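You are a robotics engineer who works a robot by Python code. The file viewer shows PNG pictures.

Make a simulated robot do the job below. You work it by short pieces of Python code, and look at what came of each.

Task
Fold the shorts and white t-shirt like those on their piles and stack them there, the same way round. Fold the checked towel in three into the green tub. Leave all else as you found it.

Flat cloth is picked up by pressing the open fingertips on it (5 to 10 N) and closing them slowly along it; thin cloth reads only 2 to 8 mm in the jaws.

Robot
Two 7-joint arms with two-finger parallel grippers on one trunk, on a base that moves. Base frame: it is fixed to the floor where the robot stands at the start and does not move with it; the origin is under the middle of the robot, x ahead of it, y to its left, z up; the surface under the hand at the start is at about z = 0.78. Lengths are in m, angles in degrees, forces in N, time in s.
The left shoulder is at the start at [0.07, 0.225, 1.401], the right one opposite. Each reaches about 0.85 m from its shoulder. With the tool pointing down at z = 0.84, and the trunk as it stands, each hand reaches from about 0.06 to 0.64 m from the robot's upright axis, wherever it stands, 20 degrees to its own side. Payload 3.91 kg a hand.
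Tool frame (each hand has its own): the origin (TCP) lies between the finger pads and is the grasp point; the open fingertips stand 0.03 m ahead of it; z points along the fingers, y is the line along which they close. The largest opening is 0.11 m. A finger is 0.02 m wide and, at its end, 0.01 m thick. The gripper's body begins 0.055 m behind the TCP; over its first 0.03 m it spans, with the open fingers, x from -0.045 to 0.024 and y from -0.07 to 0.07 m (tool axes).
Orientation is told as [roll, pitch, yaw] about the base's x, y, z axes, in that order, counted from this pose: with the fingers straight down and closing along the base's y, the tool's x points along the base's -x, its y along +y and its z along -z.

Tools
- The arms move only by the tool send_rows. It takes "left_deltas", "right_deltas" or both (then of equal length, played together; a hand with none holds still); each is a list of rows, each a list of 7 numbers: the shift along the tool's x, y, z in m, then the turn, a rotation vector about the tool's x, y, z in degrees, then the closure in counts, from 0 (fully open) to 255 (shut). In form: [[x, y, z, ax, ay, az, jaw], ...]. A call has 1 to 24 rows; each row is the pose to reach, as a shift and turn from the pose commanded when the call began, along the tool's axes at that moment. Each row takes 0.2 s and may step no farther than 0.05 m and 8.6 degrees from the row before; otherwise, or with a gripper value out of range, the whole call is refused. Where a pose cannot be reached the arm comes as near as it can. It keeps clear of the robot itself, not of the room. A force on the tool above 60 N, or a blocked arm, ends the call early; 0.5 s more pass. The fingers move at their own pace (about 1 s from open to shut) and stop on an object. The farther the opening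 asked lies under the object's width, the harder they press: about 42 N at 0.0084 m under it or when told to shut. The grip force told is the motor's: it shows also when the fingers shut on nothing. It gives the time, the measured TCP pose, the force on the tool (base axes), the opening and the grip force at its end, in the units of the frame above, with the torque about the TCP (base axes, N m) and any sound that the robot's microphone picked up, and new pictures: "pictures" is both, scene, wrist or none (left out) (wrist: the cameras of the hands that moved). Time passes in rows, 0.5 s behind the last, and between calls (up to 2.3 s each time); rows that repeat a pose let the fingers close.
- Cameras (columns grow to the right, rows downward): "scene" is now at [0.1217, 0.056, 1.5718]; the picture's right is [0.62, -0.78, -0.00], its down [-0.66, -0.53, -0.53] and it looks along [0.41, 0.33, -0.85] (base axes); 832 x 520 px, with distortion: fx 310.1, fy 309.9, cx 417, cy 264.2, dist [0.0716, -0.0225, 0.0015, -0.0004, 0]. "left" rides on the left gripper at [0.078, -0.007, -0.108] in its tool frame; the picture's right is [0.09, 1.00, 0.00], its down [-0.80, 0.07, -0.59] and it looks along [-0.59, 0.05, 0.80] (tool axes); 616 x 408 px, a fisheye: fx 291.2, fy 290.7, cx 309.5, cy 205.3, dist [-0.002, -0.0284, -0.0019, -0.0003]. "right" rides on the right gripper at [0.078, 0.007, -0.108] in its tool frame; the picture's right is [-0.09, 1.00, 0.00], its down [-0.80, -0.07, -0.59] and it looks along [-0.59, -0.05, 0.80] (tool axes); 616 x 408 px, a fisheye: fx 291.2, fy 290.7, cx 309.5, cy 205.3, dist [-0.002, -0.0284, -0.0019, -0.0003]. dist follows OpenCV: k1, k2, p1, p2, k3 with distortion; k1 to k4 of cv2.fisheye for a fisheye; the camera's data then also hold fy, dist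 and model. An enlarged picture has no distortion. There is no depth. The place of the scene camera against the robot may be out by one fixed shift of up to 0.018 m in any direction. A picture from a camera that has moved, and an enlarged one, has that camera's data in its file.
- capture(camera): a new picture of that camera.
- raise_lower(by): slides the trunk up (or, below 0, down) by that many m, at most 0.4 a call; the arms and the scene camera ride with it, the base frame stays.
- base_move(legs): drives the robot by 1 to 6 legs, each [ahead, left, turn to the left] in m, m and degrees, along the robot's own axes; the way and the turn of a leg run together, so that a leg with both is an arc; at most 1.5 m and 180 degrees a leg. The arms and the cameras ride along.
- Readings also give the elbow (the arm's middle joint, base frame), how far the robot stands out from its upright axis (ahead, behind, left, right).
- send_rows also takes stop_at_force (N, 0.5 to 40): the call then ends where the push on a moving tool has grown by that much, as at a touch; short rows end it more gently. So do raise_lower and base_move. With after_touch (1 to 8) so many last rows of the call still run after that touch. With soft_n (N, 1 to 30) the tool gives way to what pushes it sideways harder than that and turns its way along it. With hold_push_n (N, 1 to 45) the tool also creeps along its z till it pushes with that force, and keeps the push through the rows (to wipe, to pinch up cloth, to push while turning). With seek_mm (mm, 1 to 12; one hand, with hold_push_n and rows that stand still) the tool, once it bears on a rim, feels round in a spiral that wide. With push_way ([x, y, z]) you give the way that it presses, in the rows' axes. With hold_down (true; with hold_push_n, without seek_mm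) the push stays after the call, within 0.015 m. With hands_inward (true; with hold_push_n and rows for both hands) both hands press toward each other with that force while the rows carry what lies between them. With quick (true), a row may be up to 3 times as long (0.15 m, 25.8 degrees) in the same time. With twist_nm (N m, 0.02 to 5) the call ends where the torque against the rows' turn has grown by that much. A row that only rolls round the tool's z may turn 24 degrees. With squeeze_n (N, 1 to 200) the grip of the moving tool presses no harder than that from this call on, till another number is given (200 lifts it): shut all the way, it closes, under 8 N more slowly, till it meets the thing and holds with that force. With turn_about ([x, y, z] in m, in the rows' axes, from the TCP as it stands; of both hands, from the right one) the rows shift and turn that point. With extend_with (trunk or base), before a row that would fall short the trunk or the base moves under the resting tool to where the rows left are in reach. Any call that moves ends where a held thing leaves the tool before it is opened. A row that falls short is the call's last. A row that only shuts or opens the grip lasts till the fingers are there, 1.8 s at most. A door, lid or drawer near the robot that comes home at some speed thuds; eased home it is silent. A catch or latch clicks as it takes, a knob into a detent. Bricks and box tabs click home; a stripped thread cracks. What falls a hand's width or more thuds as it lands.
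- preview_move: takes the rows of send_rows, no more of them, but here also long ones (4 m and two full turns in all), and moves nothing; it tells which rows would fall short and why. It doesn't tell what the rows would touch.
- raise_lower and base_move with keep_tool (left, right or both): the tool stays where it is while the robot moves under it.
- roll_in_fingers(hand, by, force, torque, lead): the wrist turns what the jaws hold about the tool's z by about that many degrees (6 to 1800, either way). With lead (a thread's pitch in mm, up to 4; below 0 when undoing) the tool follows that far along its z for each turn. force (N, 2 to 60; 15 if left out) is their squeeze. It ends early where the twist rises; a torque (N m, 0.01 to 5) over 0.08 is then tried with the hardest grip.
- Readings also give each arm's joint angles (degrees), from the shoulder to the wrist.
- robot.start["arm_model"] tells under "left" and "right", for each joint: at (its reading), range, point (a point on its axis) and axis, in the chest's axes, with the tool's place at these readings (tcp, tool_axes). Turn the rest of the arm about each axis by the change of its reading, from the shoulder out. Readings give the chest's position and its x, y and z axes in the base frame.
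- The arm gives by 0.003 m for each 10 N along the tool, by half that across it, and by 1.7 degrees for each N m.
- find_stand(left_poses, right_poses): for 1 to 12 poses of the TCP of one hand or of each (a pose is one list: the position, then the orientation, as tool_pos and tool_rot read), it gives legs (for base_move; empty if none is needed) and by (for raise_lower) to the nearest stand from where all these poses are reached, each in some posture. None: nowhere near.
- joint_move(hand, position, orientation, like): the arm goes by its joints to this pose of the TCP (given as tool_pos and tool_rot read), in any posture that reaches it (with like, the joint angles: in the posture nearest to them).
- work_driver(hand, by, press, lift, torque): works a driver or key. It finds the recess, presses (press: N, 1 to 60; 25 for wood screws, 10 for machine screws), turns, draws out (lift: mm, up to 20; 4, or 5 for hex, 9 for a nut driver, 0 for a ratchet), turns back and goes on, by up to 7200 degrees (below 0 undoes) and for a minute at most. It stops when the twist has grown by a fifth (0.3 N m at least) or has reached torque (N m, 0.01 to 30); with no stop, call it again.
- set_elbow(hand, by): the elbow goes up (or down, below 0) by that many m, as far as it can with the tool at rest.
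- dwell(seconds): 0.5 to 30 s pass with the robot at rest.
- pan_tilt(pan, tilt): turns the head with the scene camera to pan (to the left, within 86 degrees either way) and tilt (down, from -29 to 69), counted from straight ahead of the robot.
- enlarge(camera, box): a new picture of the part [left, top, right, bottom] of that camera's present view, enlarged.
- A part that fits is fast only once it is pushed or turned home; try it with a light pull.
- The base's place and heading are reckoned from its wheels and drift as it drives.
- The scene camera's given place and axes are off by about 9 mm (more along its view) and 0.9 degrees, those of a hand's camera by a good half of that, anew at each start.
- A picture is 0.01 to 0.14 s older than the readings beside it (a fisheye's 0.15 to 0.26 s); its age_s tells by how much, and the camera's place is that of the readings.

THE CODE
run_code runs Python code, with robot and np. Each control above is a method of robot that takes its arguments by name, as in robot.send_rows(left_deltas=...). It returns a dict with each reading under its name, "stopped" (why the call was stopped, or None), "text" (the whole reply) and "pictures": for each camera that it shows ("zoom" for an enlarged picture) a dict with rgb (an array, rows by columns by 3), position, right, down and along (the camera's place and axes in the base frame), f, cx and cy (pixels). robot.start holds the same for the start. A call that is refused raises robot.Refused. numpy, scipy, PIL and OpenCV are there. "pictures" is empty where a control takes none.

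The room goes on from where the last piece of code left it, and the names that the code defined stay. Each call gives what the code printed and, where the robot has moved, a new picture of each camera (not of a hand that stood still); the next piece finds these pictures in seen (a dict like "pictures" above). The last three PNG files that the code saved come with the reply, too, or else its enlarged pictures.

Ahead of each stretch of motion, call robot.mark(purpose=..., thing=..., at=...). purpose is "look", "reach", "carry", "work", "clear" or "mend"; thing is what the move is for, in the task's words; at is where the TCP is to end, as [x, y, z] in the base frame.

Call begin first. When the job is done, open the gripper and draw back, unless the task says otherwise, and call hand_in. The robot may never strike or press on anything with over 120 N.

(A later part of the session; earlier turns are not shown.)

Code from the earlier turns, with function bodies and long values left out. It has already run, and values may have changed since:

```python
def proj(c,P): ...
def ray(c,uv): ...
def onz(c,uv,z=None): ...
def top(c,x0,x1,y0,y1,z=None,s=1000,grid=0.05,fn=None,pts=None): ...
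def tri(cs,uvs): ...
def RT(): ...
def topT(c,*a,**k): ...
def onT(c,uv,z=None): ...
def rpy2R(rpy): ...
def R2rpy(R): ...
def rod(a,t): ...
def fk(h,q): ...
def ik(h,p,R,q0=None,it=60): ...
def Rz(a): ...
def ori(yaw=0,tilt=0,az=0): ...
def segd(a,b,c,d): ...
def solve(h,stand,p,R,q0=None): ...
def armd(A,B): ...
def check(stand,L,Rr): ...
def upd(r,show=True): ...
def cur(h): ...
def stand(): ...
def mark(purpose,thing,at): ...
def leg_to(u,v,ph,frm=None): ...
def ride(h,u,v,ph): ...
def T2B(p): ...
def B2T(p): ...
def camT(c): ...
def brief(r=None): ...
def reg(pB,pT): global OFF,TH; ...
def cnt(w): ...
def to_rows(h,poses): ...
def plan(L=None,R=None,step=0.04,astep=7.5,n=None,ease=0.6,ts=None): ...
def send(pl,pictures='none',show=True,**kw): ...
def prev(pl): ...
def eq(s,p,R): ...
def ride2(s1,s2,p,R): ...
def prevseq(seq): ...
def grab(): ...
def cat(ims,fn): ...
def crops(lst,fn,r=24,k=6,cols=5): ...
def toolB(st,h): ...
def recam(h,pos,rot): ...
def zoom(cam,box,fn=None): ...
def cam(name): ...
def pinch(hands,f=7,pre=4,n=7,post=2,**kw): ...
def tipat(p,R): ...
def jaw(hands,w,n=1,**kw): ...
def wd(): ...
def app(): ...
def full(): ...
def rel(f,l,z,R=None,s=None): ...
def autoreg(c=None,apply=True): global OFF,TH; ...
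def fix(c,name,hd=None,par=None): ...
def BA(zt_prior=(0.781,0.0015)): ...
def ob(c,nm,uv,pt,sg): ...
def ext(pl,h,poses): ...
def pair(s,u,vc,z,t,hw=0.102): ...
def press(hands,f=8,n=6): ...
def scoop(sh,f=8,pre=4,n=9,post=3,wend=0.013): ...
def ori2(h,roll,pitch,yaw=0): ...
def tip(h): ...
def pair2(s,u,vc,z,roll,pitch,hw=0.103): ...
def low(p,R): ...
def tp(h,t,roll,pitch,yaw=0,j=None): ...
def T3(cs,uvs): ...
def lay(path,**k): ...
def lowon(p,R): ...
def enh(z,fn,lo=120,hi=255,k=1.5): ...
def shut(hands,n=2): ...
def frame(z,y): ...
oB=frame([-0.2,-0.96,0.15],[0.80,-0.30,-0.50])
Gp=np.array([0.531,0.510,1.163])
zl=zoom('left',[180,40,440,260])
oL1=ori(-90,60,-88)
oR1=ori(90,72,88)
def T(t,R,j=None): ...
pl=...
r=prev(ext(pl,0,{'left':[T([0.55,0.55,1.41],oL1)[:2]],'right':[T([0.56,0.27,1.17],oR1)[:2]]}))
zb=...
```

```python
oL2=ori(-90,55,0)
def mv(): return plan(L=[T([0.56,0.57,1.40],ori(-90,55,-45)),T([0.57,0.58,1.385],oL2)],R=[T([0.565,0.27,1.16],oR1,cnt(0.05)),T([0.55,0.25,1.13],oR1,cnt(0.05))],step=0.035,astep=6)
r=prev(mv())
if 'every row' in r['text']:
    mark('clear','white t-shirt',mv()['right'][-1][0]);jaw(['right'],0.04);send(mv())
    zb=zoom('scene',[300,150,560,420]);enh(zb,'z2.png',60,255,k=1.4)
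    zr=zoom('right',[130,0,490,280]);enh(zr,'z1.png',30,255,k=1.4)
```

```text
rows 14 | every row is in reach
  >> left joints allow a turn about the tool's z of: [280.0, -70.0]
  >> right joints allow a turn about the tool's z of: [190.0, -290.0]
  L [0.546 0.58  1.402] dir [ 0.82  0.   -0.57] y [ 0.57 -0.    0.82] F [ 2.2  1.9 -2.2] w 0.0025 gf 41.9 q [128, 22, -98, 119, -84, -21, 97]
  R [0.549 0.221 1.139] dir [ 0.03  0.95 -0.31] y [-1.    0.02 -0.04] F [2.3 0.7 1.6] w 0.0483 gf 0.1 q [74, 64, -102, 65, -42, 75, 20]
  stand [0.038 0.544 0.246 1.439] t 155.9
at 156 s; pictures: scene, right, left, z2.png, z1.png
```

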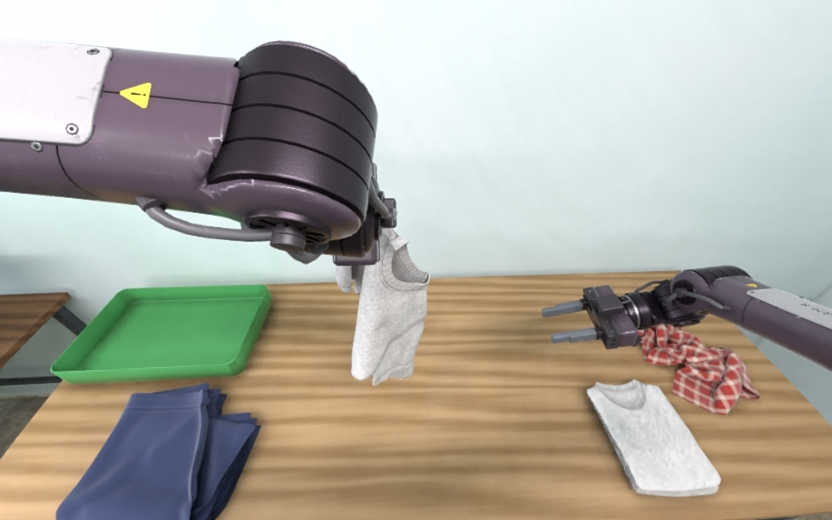

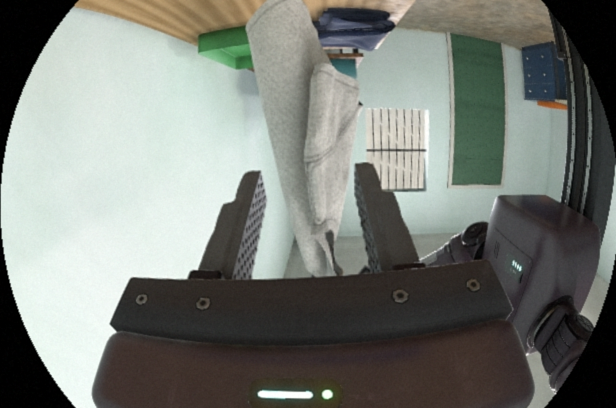

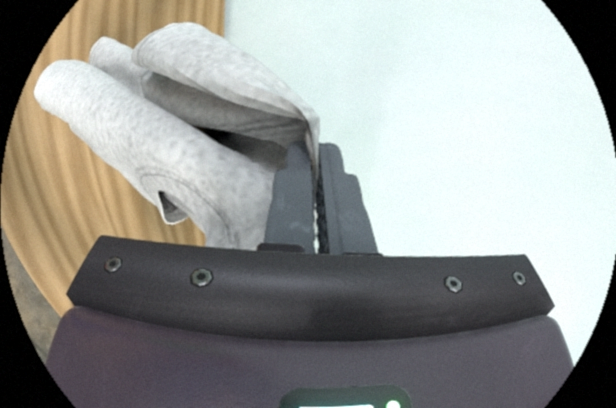

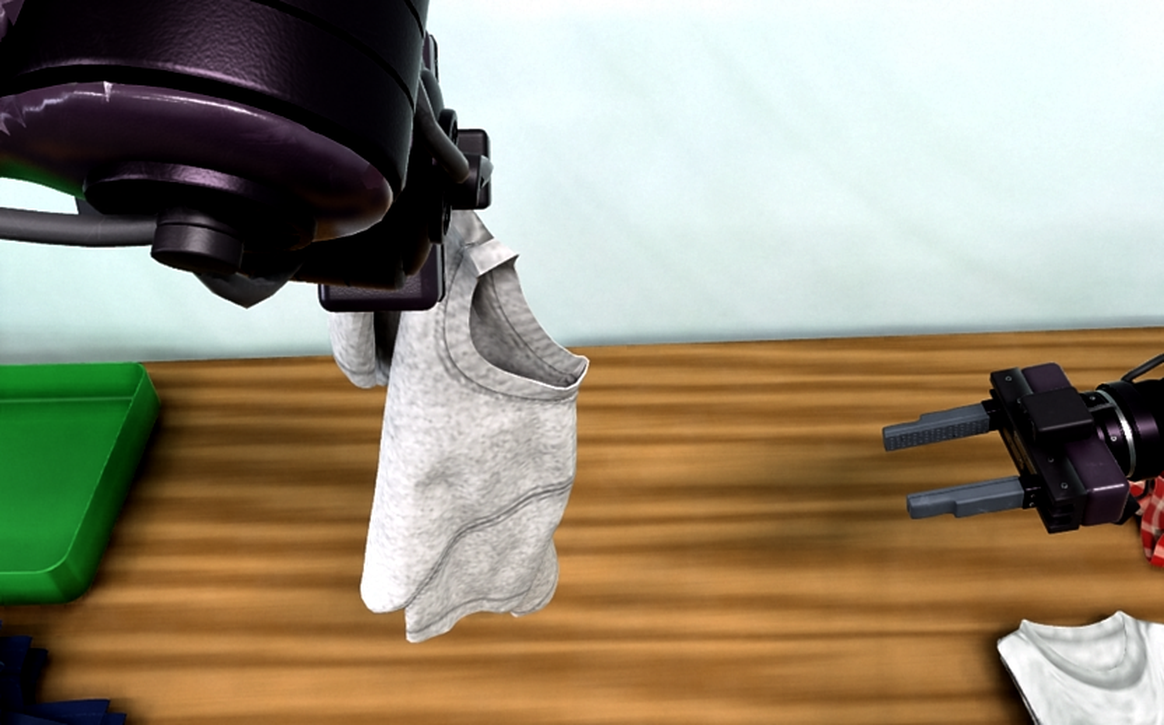

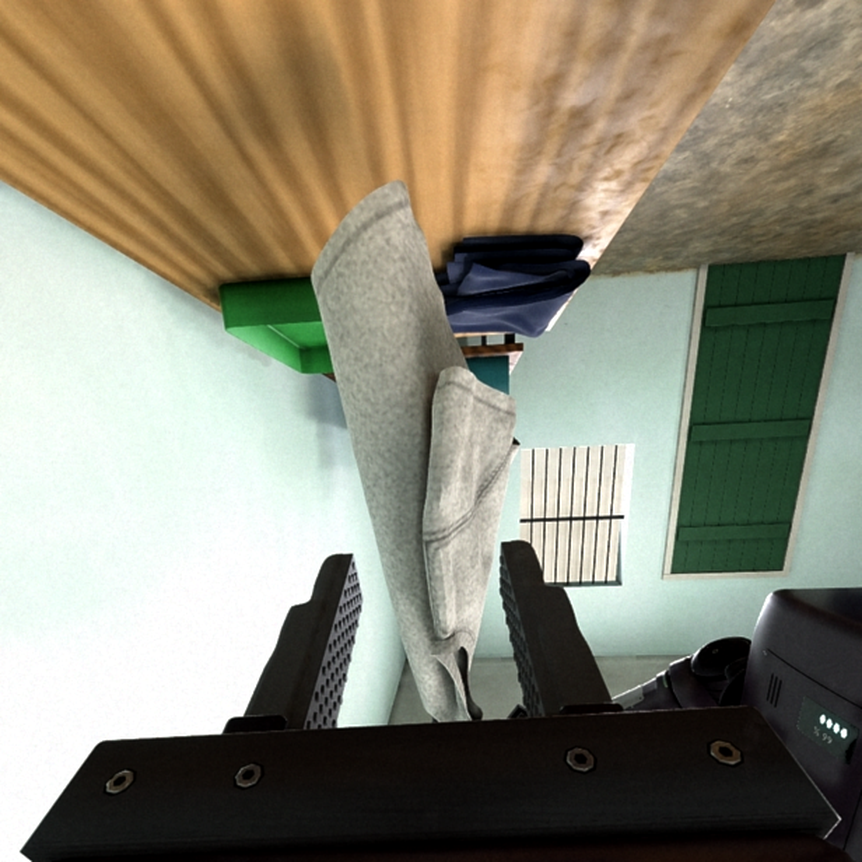

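```python
zb=zoom('scene',[340,230,470,395]);enh(zb,'z2.png',60,255,k=1.4)
zr=zoom('right',[240,50,400,275]);enh(zr,'z1.png',30,235,k=1.4);
```

```text
at 159 s; pictures: z2.png, z1.png
```

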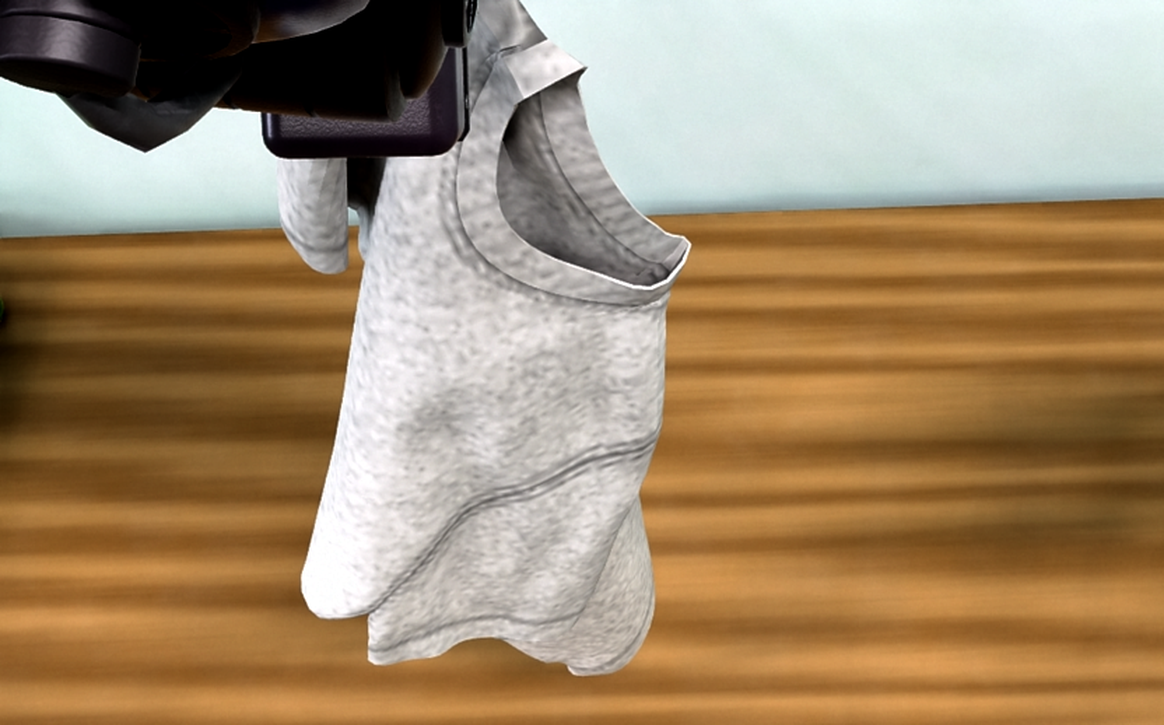

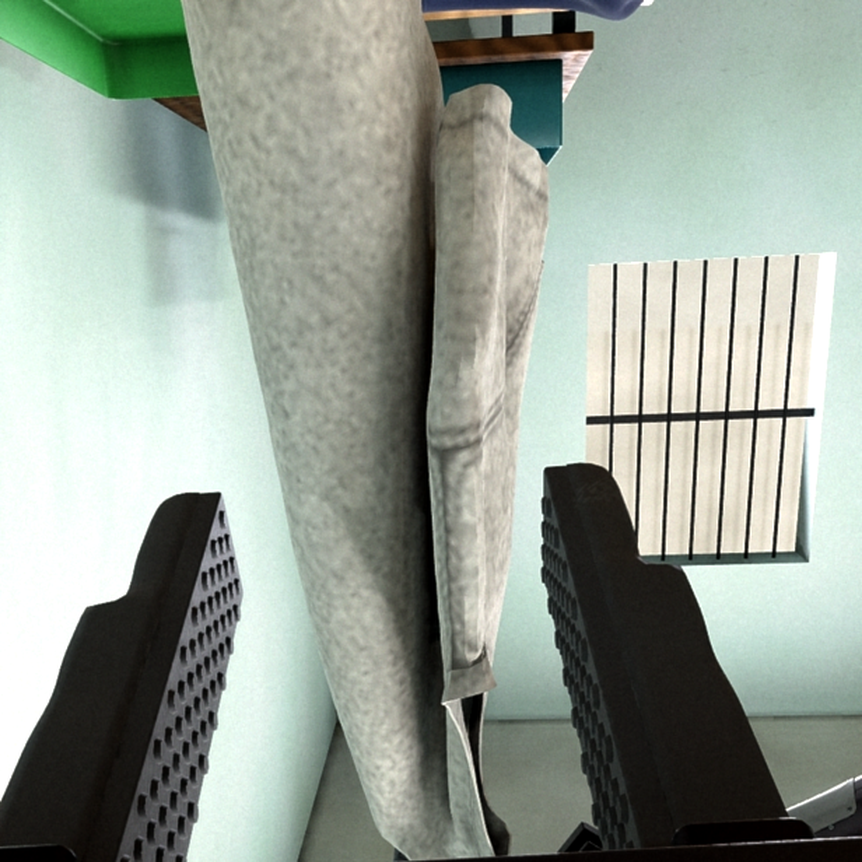

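```python
for nm,a,b in (('armhole',(657,440),(455,437)),('collar base',(667,300),(465,665)),('collar tip',(690,243),(465,697)),('cuff',(572,655),(478,86))):
    print(nm,T3([zb,zr],[np.array(a)/1.4,np.array(b)/1.4]))
print(tip('left'))
```

```text
armhole (array([0.537, 0.498, 1.157]), [0.0014, 0.0014])
collar base (array([0.534, 0.495, 1.254]), [0.0003, 0.0003])
collar tip (array([0.539, 0.487, 1.271]), [0.006, 0.006])
cuff (array([0.518, 0.539, 1.021]), [0.0049, 0.0049])
[0.57060316 0.58010703 1.3853787 ]
at 159 s; pictures: none, as the robot has not moved
```

```python
oC=ori(92,86,92);Gr=np.array([0.536,0.497,1.178])
pl=plan(R=[T(Gr-0.12*oC[:,2],oC,cnt(0.036)),T(Gr-0.025*oC[:,2],oC)],step=0.035)
r=prev(ext(pl,0,{'right':[T(Gr+0.03*oC[:,2],oC)[:2]]}))
if 'every row' in r['text']:
    mark('reach','white t-shirt',tipat(Gr+0.026*oC[:,2],oC));send(pl)
```

```text
rows 8 | every row is in reach
  >> right joints allow a turn about the tool's z of: [160.0, -270.0]
  L [0.546 0.58  1.402] dir [ 0.82 -0.   -0.57] y [ 0.57 -0.    0.82] F [ 3.5  2.  -2.5] w 0.0025 gf 42.0 q [128, 21, -98, 119, -84, -21, 97]
  R [0.538 0.443 1.182] dir [-0.03  1.   -0.06] y [-1.   -0.03  0.01] F [ 1.4 -0.8  0.9] w 0.0353 gf 0.1 q [48, 55, -67, 88, -31, 55, 41]
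  stand [0.038 0.544 0.246 1.439] t 163.2
at 163 s; pictures: scene, right
```

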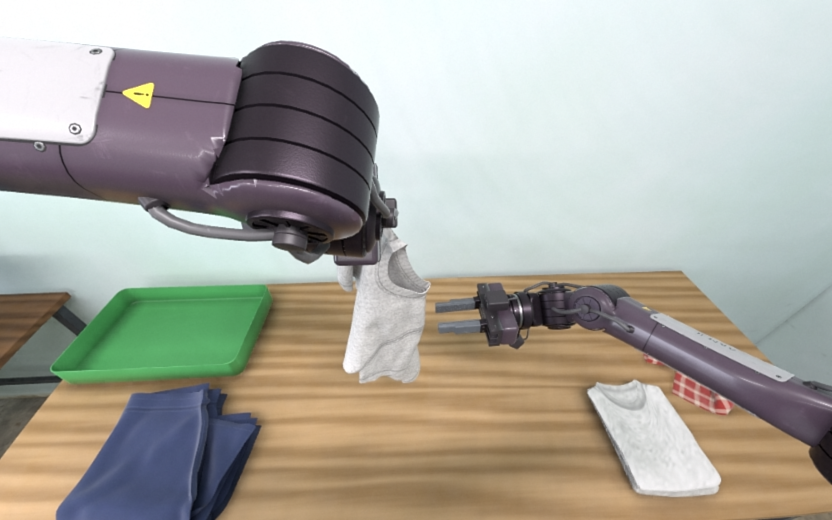

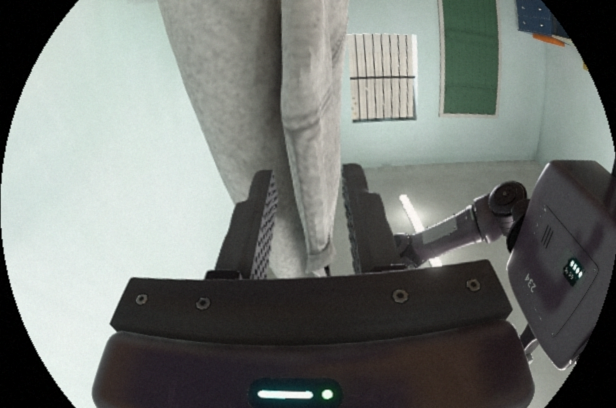

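```python
zr=zoom('right',[200,50,420,275]);enh(zr,'z1.png',30,235,k=1.2)
zb=zoom('scene',[360,240,500,380]);enh(zb,'z2.png',60,255,k=1.2);
```

```text
at 163 s; pictures: z1.png, z2.png
```

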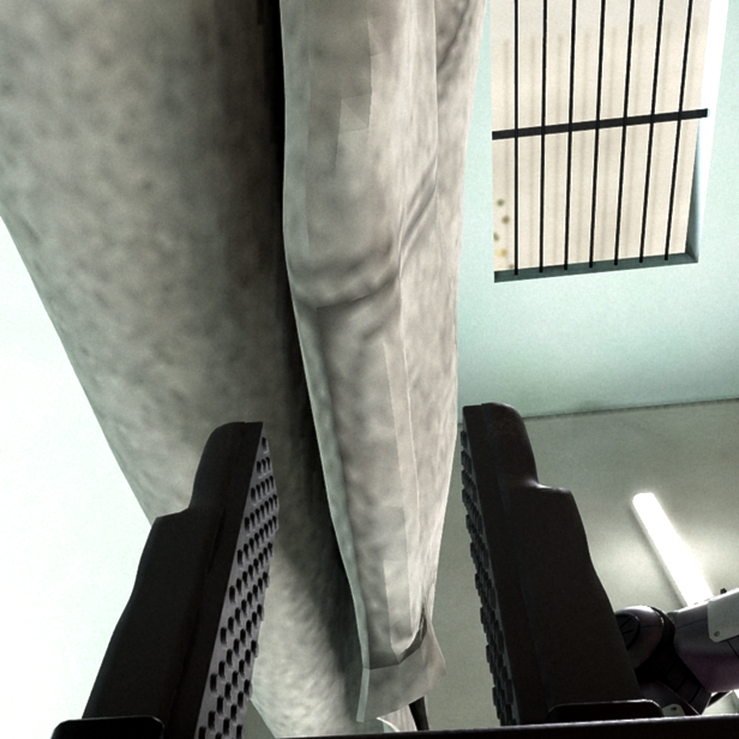

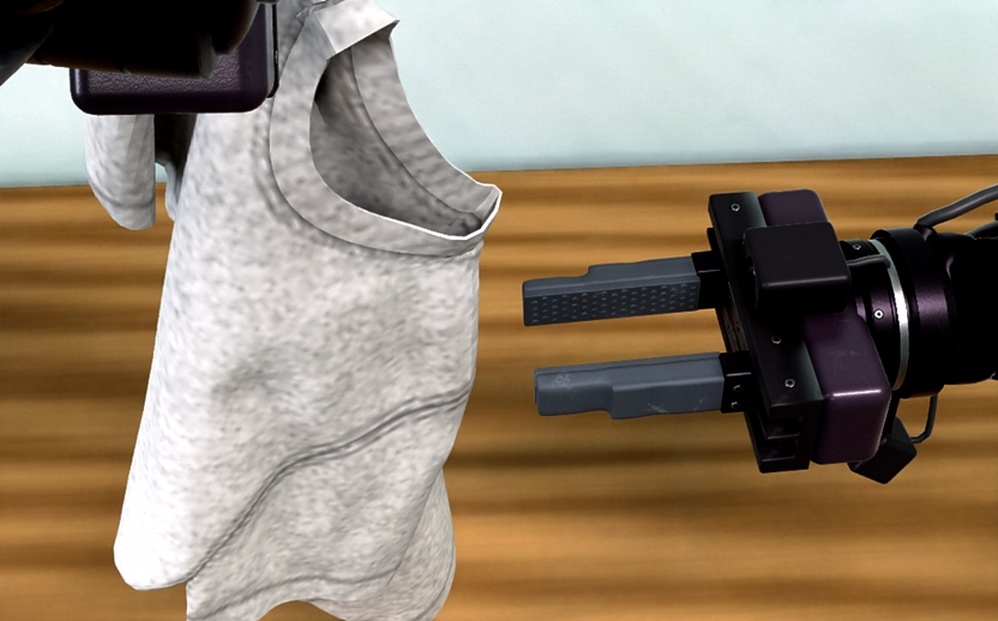

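```python
mark('reach','white t-shirt',tipat(Gr+0.028*oC[:,2],oC))
send(plan(R=[T(Gr+0.028*oC[:,2],oC)],n=3),show=False)
shut(['right'])
zb=zoom('scene',[360,240,500,380]);enh(zb,'z2.png',60,255,k=1.0)
oLs=ori(-98,68,-8);oRs=ori(102,68,12)
pl=plan(L=[T([0.60,0.63,1.37],ori(-94,62,-4)),T([0.66,0.675,1.335],oLs)],R=[T([0.58,0.44,1.24],ori(96,72,55)),T([0.66,0.405,1.335],oRs)],step=0.03,astep=6)
print([round(float(np.linalg.norm(a[0]+0.03*a[1][:,2]-b[0]-0.03*b[1][:,2])),3) for a,b in zip(pl['left'],pl['right'])])
r=prev(pl)
```

```text
>> right joints allow a turn about the tool's z of: [160.0, -260.0]
  L [0.545 0.58  1.402] dir [ 0.82 -0.   -0.57] y [ 0.57 -0.    0.82] F [ 3.4  2.4 -3.3] w 0.0025 gf 42.2 q [128, 21, -98, 119, -84, -21, 97]
  R [0.536 0.495 1.178] dir [-0.04  1.   -0.07] y [-1.   -0.04  0.  ] F [2.1 0.2 1.4] w 0.0025 gf 41.6 q [48, 49, -67, 89, -30, 49, 42]
  stand [0.038 0.544 0.246 1.439] t 165.1
[0.218, 0.218, 0.218, 0.219, 0.221, 0.223, 0.226, 0.229, 0.231, 0.234, 0.238, 0.242, 0.247, 0.252, 0.258, 0.262, 0.267, 0.27]
rows 18 | every row is in reach
at 165 s; pictures: scene, right, z2.png
```

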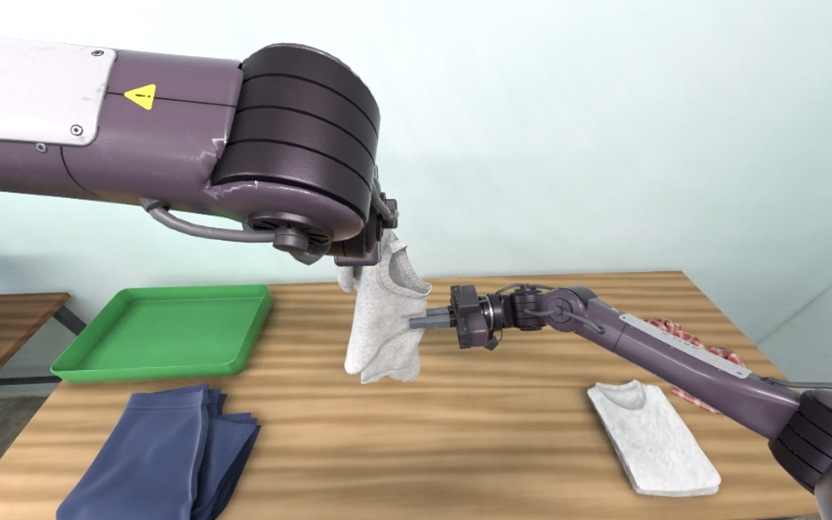

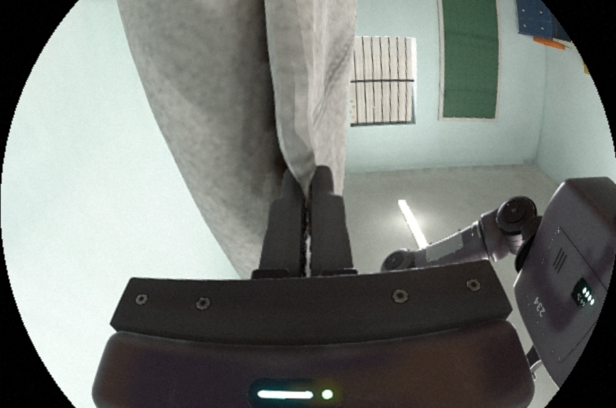

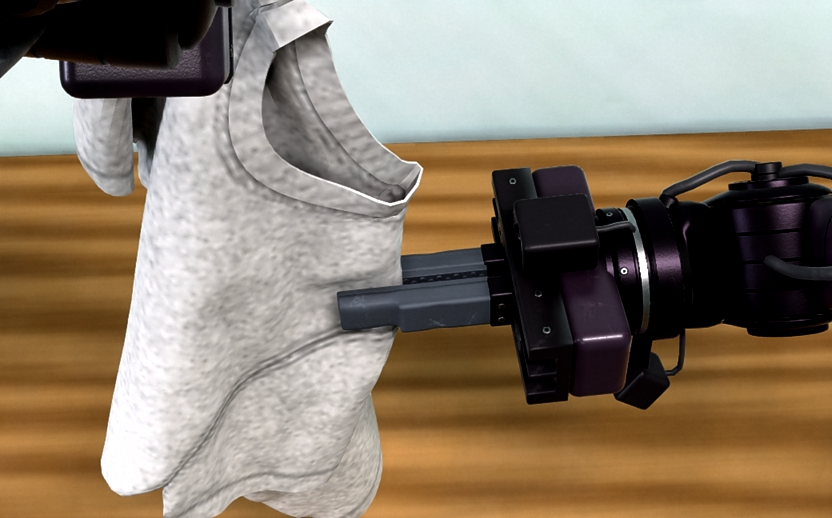

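```python
pl=plan(L=[T([0.60,0.63,1.37],ori(-94,62,-4)),T([0.66,0.672,1.335],oLs)],R=[T([0.58,0.44,1.24],ori(96,72,55)),T([0.66,0.408,1.335],oRs)],step=0.03,astep=6)
mark('work','white t-shirt',pl['right'][-1][0]);send(pl)
zb=zoom('scene',[270,140,570,400]);enh(zb,'z2.png',60,255,k=1.4)
zoom('left',[0,0,616,408],'z1.png');zoom('right',[0,0,616,408],'z3.png');
```

```text
>> left joints allow a turn about the tool's z of: [240.0, -280.0]
  >> right joints allow a turn about the tool's z of: [260.0, -220.0]
  L [0.633 0.677 1.346] dir [ 0.92 -0.13 -0.38] y [ 0.37 -0.05  0.93] F [ 2.3 -1.3 -3. ] w 0.0025 gf 41.6 q [120, 49, -118, 121, -38, -44, 49]
  R [0.633 0.405 1.347] dir [ 0.91  0.19 -0.37] y [-0.36 -0.08 -0.93] F [-1.   2.4 -2.7] w 0.0025 gf 41.7 q [67, 58, -59, 122, -43, -48, 18]
  stand [0.038 0.544 0.246 1.439] t 169.5
at 170 s; pictures: scene, right, left, z2.png, z1.png, z3.png
```

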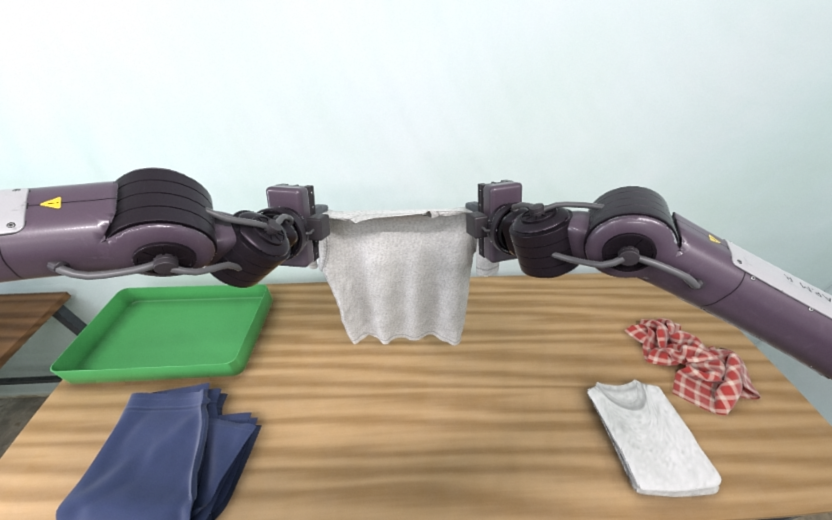

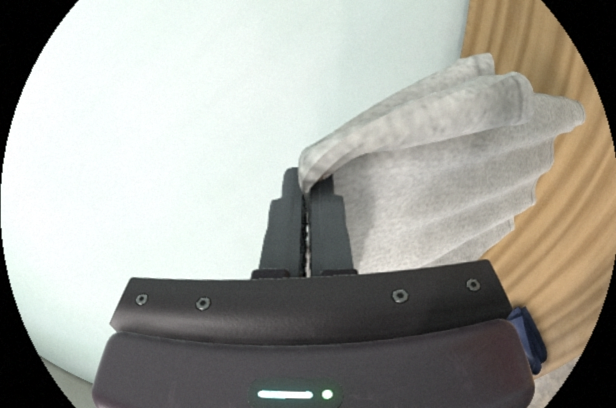

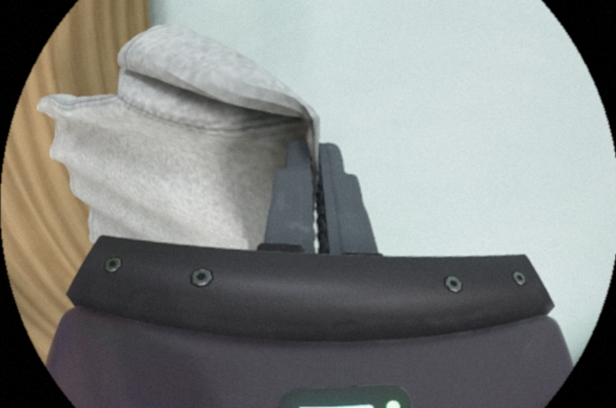

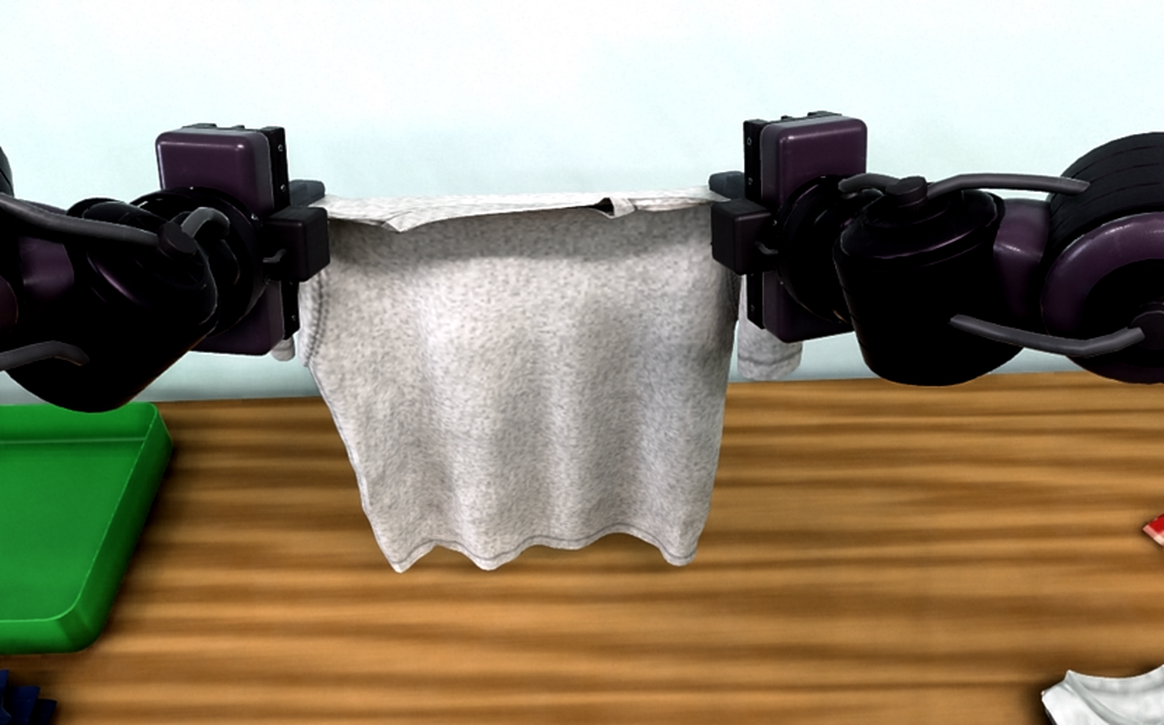

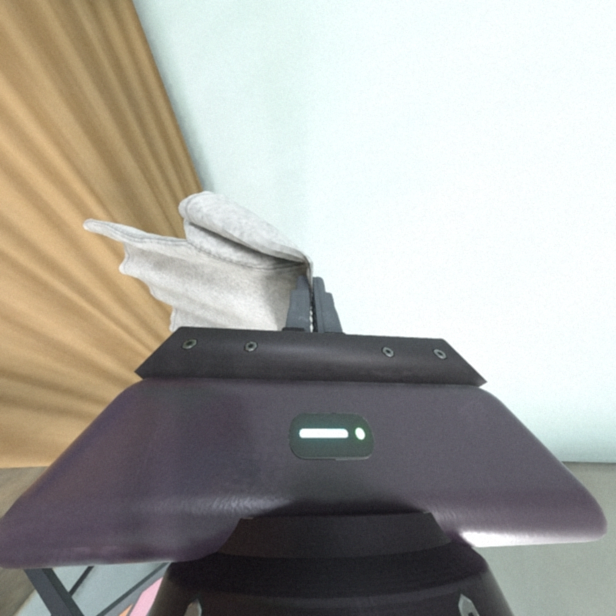

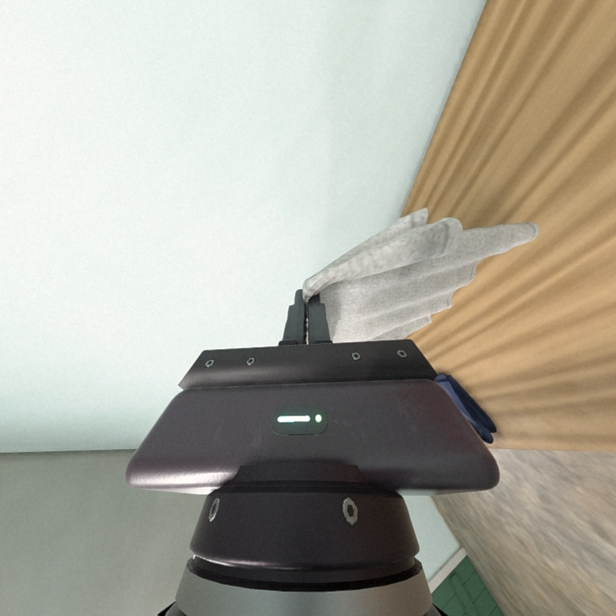

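```python
zb=zoom('scene',[270,140,570,400]);zl=zoom('left',[0,0,616,408]);zr=zoom('right',[0,0,616,408])
print(T3([zb,zl],[np.array((400,570))/1.4,(85,224)]),T3([zb,zr],[np.array((680,565))/1.4,(536,230)]))
vc=0.54;hw=0.133
def lay2(path,**k): return plan(L=[T([u,vc+hw,z],Rz(-8)@ori(-90,pt,0)) for u,z,pt in path],R=[T([u,vc-hw,z],Rz(12)@ori(90,pt,0)) for u,z,pt in path],**k)
PA=[(0.80,1.32,72),(0.91,1.26,74)]
PB=[(0.885,1.20,72),(0.80,1.11,68),(0.68,1.00,62),(0.56,0.90,55),(0.47,0.835,48),(0.41,0.803,45)]
prev(lay2(PA+PB,step=0.04));print(lowon(*T([0.41,vc+hw,0.803],Rz(-8)@ori(-90,45,0))[:2]))
```

```text
(array([0.663, 0.671, 0.923]), [0.0009, 0.0009]) (array([0.646, 0.402, 0.935]), [0.006, 0.006])
rows 26 | every row is in reach
[0.305 0.712 0.814]
at 171 s; pictures: scene, 285_zoom.png, 286_zoom.png, 287_zoom.png
```

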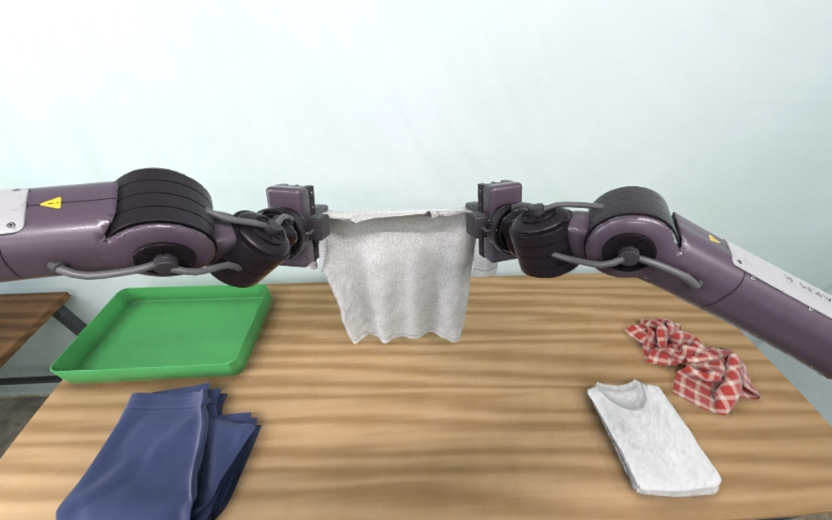

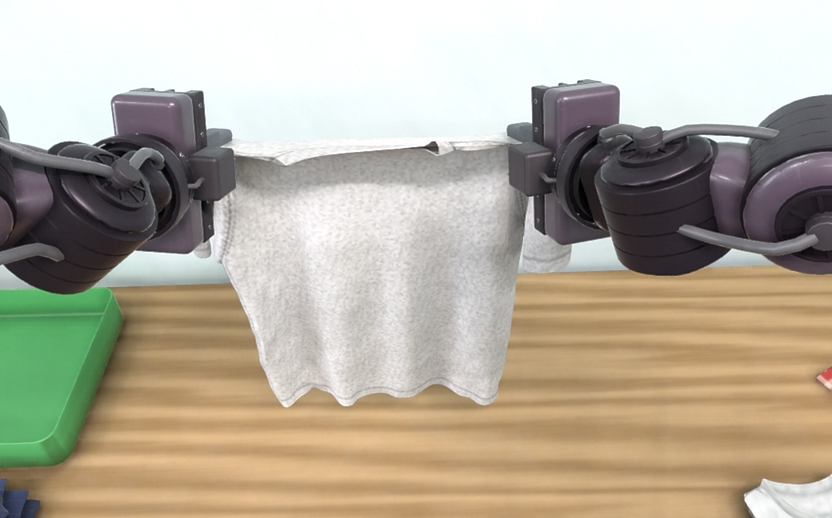

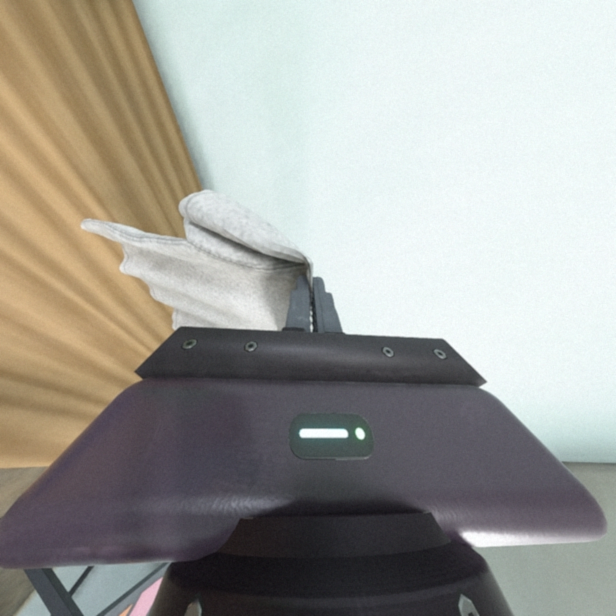

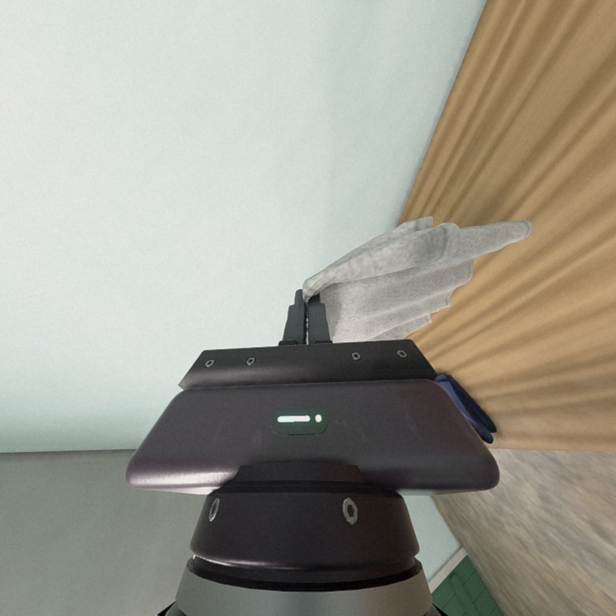

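```python
PA=[(0.80,1.31,72),(0.91,1.24,74)]
PB=[(0.885,1.185,72),(0.80,1.10,68),(0.68,0.995,62),(0.56,0.90,55),(0.47,0.84,48)]
mark('work','white t-shirt',T([0.47,vc+hw,0.84],Rz(-8)@ori(-90,48,0))[0])
send(lay2(PA+PB,step=0.036))
sc=cam('scene');topT(sc,0.25,1.05,0.1,1.0,z=0.786,s=1100,fn='t1.png')
zb=zoom('scene',[270,280,570,519]);enh(zb,'z2.png',60,255,k=1.4);
```

```text
>> left joints allow a turn about the tool's z of: [190.0, -270.0]
  >> right joints allow a turn about the tool's z of: [270.0, -180.0]
  L [0.447 0.676 0.86 ] dir [ 0.74 -0.11 -0.67] y [ 0.66 -0.09  0.75] F [ 3.5 -1.8 -2.3] w 0.0025 gf 41.4 q [44, 34, -126, 87, 39, -46, -7]
  R [0.447 0.403 0.859] dir [ 0.73  0.16 -0.67] y [-0.65 -0.14 -0.74] F [-0.2  1.5 -0.1] w 0.0025 gf 41.7 q [25, 42, -99, 88, 36, -34, -26]
  stand [0.038 0.544 0.246 1.439] t 176.6
at 177 s; pictures: scene, right, left, t1.png, z2.png
```

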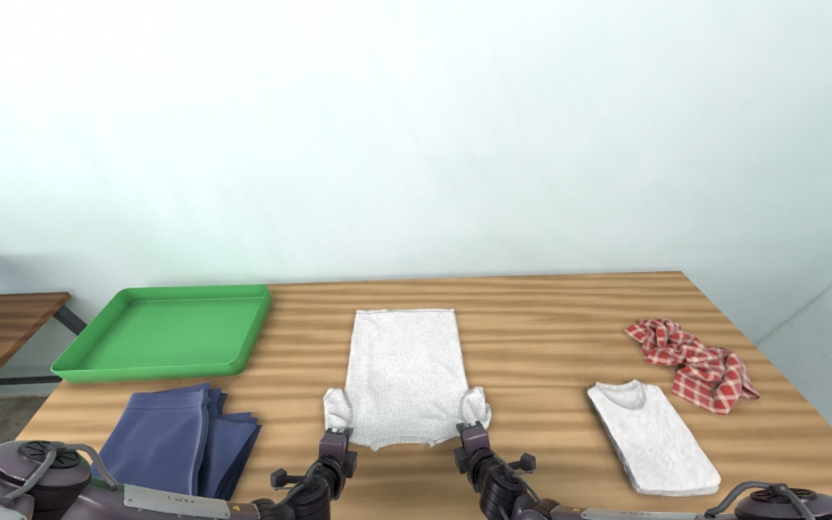

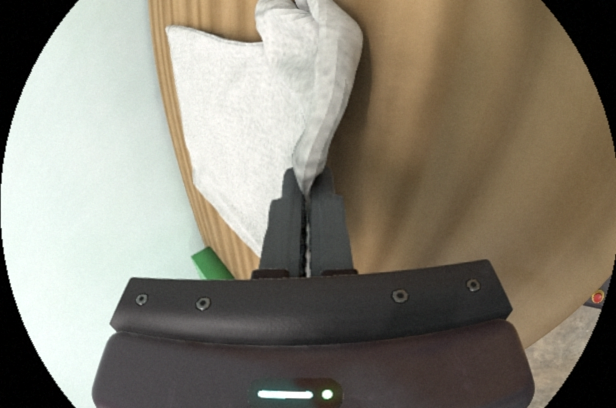

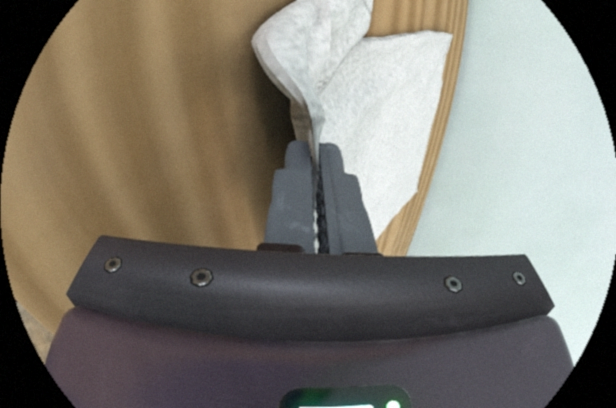

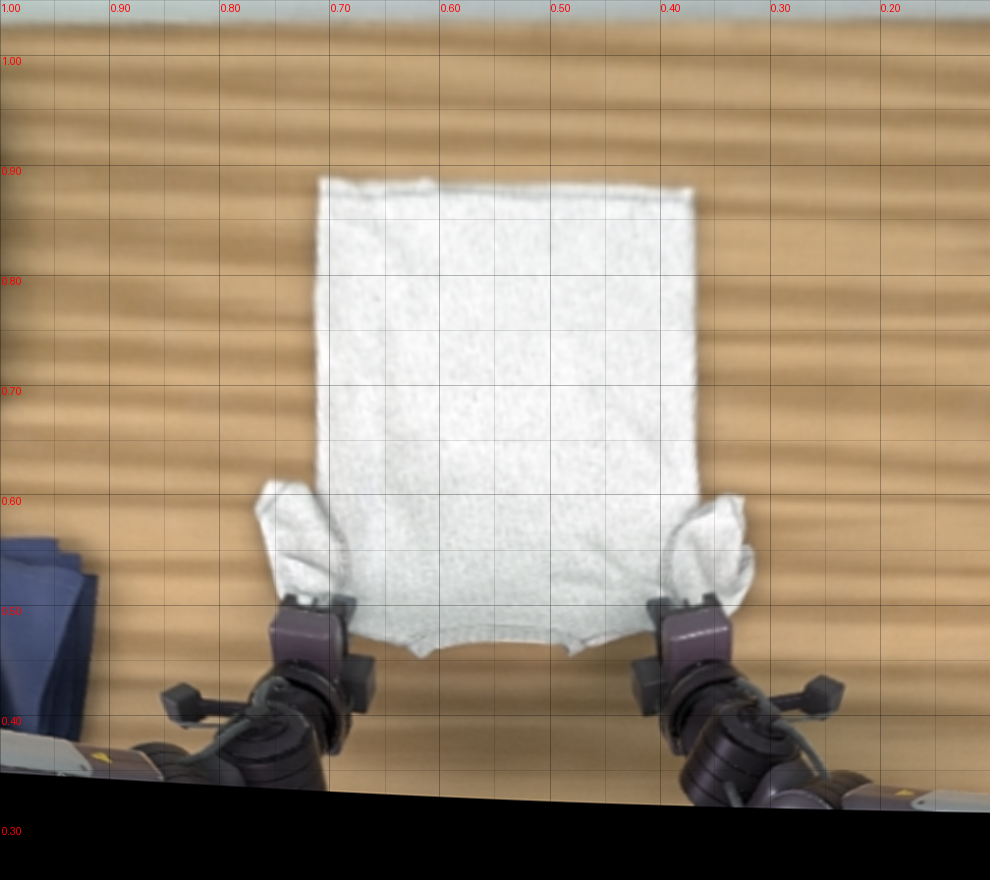

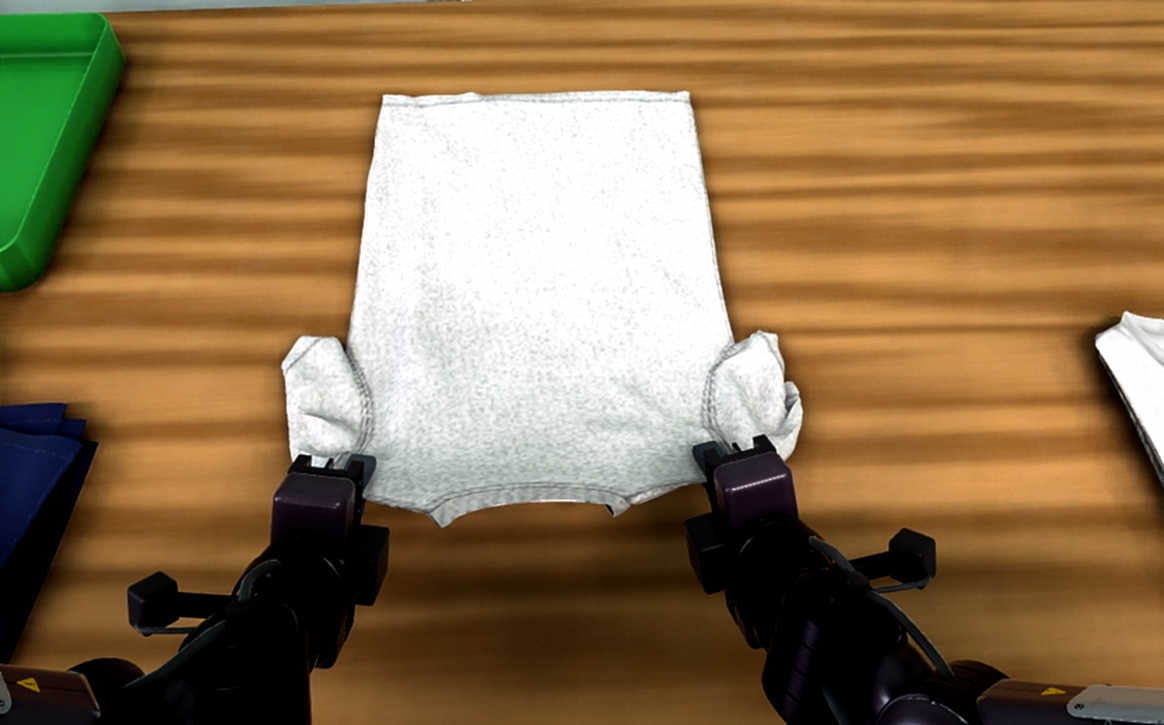

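```python
mark('work','white t-shirt',T([0.41,vc+hw,0.802],Rz(-8)@ori(-90,45,0))[0])
send(lay2([(0.44,0.817,46),(0.41,0.802,45)],n=5),show=False)
mark('clear','white t-shirt',[0.36,0.72,0.92])
jaw(['left','right'],0.018)
pl=plan(L=[T([0.36,vc+hw+0.003,0.812],Rz(-8)@ori(-90,44,0)),T([0.345,vc+hw+0.02,0.85],Rz(-8)@ori(-90,35,0)),T([0.39,vc+0.21,0.92],ori(-70,20,0),cnt(0.045))],
        R=[T([0.36,vc-hw-0.008,0.812],Rz(12)@ori(90,44,0)),T([0.345,vc-hw-0.025,0.85],Rz(12)@ori(90,35,0)),T([0.39,vc-0.21,0.92],ori(70,20,0),cnt(0.045))],step=0.03)
r=prev(pl)
if 'every row' in r['text']: send(pl)
upd(robot.pan_tilt(pan=-3,tilt=58),False)
sc=cam('scene');zs=zoom('scene',[300,200,540,390]);enh(zs,'z2.png',100,255,k=1.4)
topT(zs,0.3,0.9,0.2,0.9,z=0.786,s=1500,fn='t1.png');
```

```text
rows 10 | every row is in reach
  >> left joints allow a turn about the tool's z of: [250.0, -260.0]
  >> right joints allow a turn about the tool's z of: [250.0, -240.0]
  L [0.38  0.75  0.949] dir [ 0.34 -0.   -0.94] y [0.89 0.34 0.32] F [ 1.1  1.2 -1.3] w 0.0454 gf 0.1 q [31, 62, -80, 117, -34, -52, 42]
  R [0.381 0.329 0.947] dir [ 0.34  0.   -0.94] y [-0.88  0.34 -0.32] F [-1.5 -0.1  1.7] w 0.0454 gf 0.0 q [23, 64, -72, 118, -32, -51, 38]
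  stand [0.038 0.544 0.246 1.439] t 182.7
at 184 s; pictures: scene, right, left, z2.png, t1.png
```

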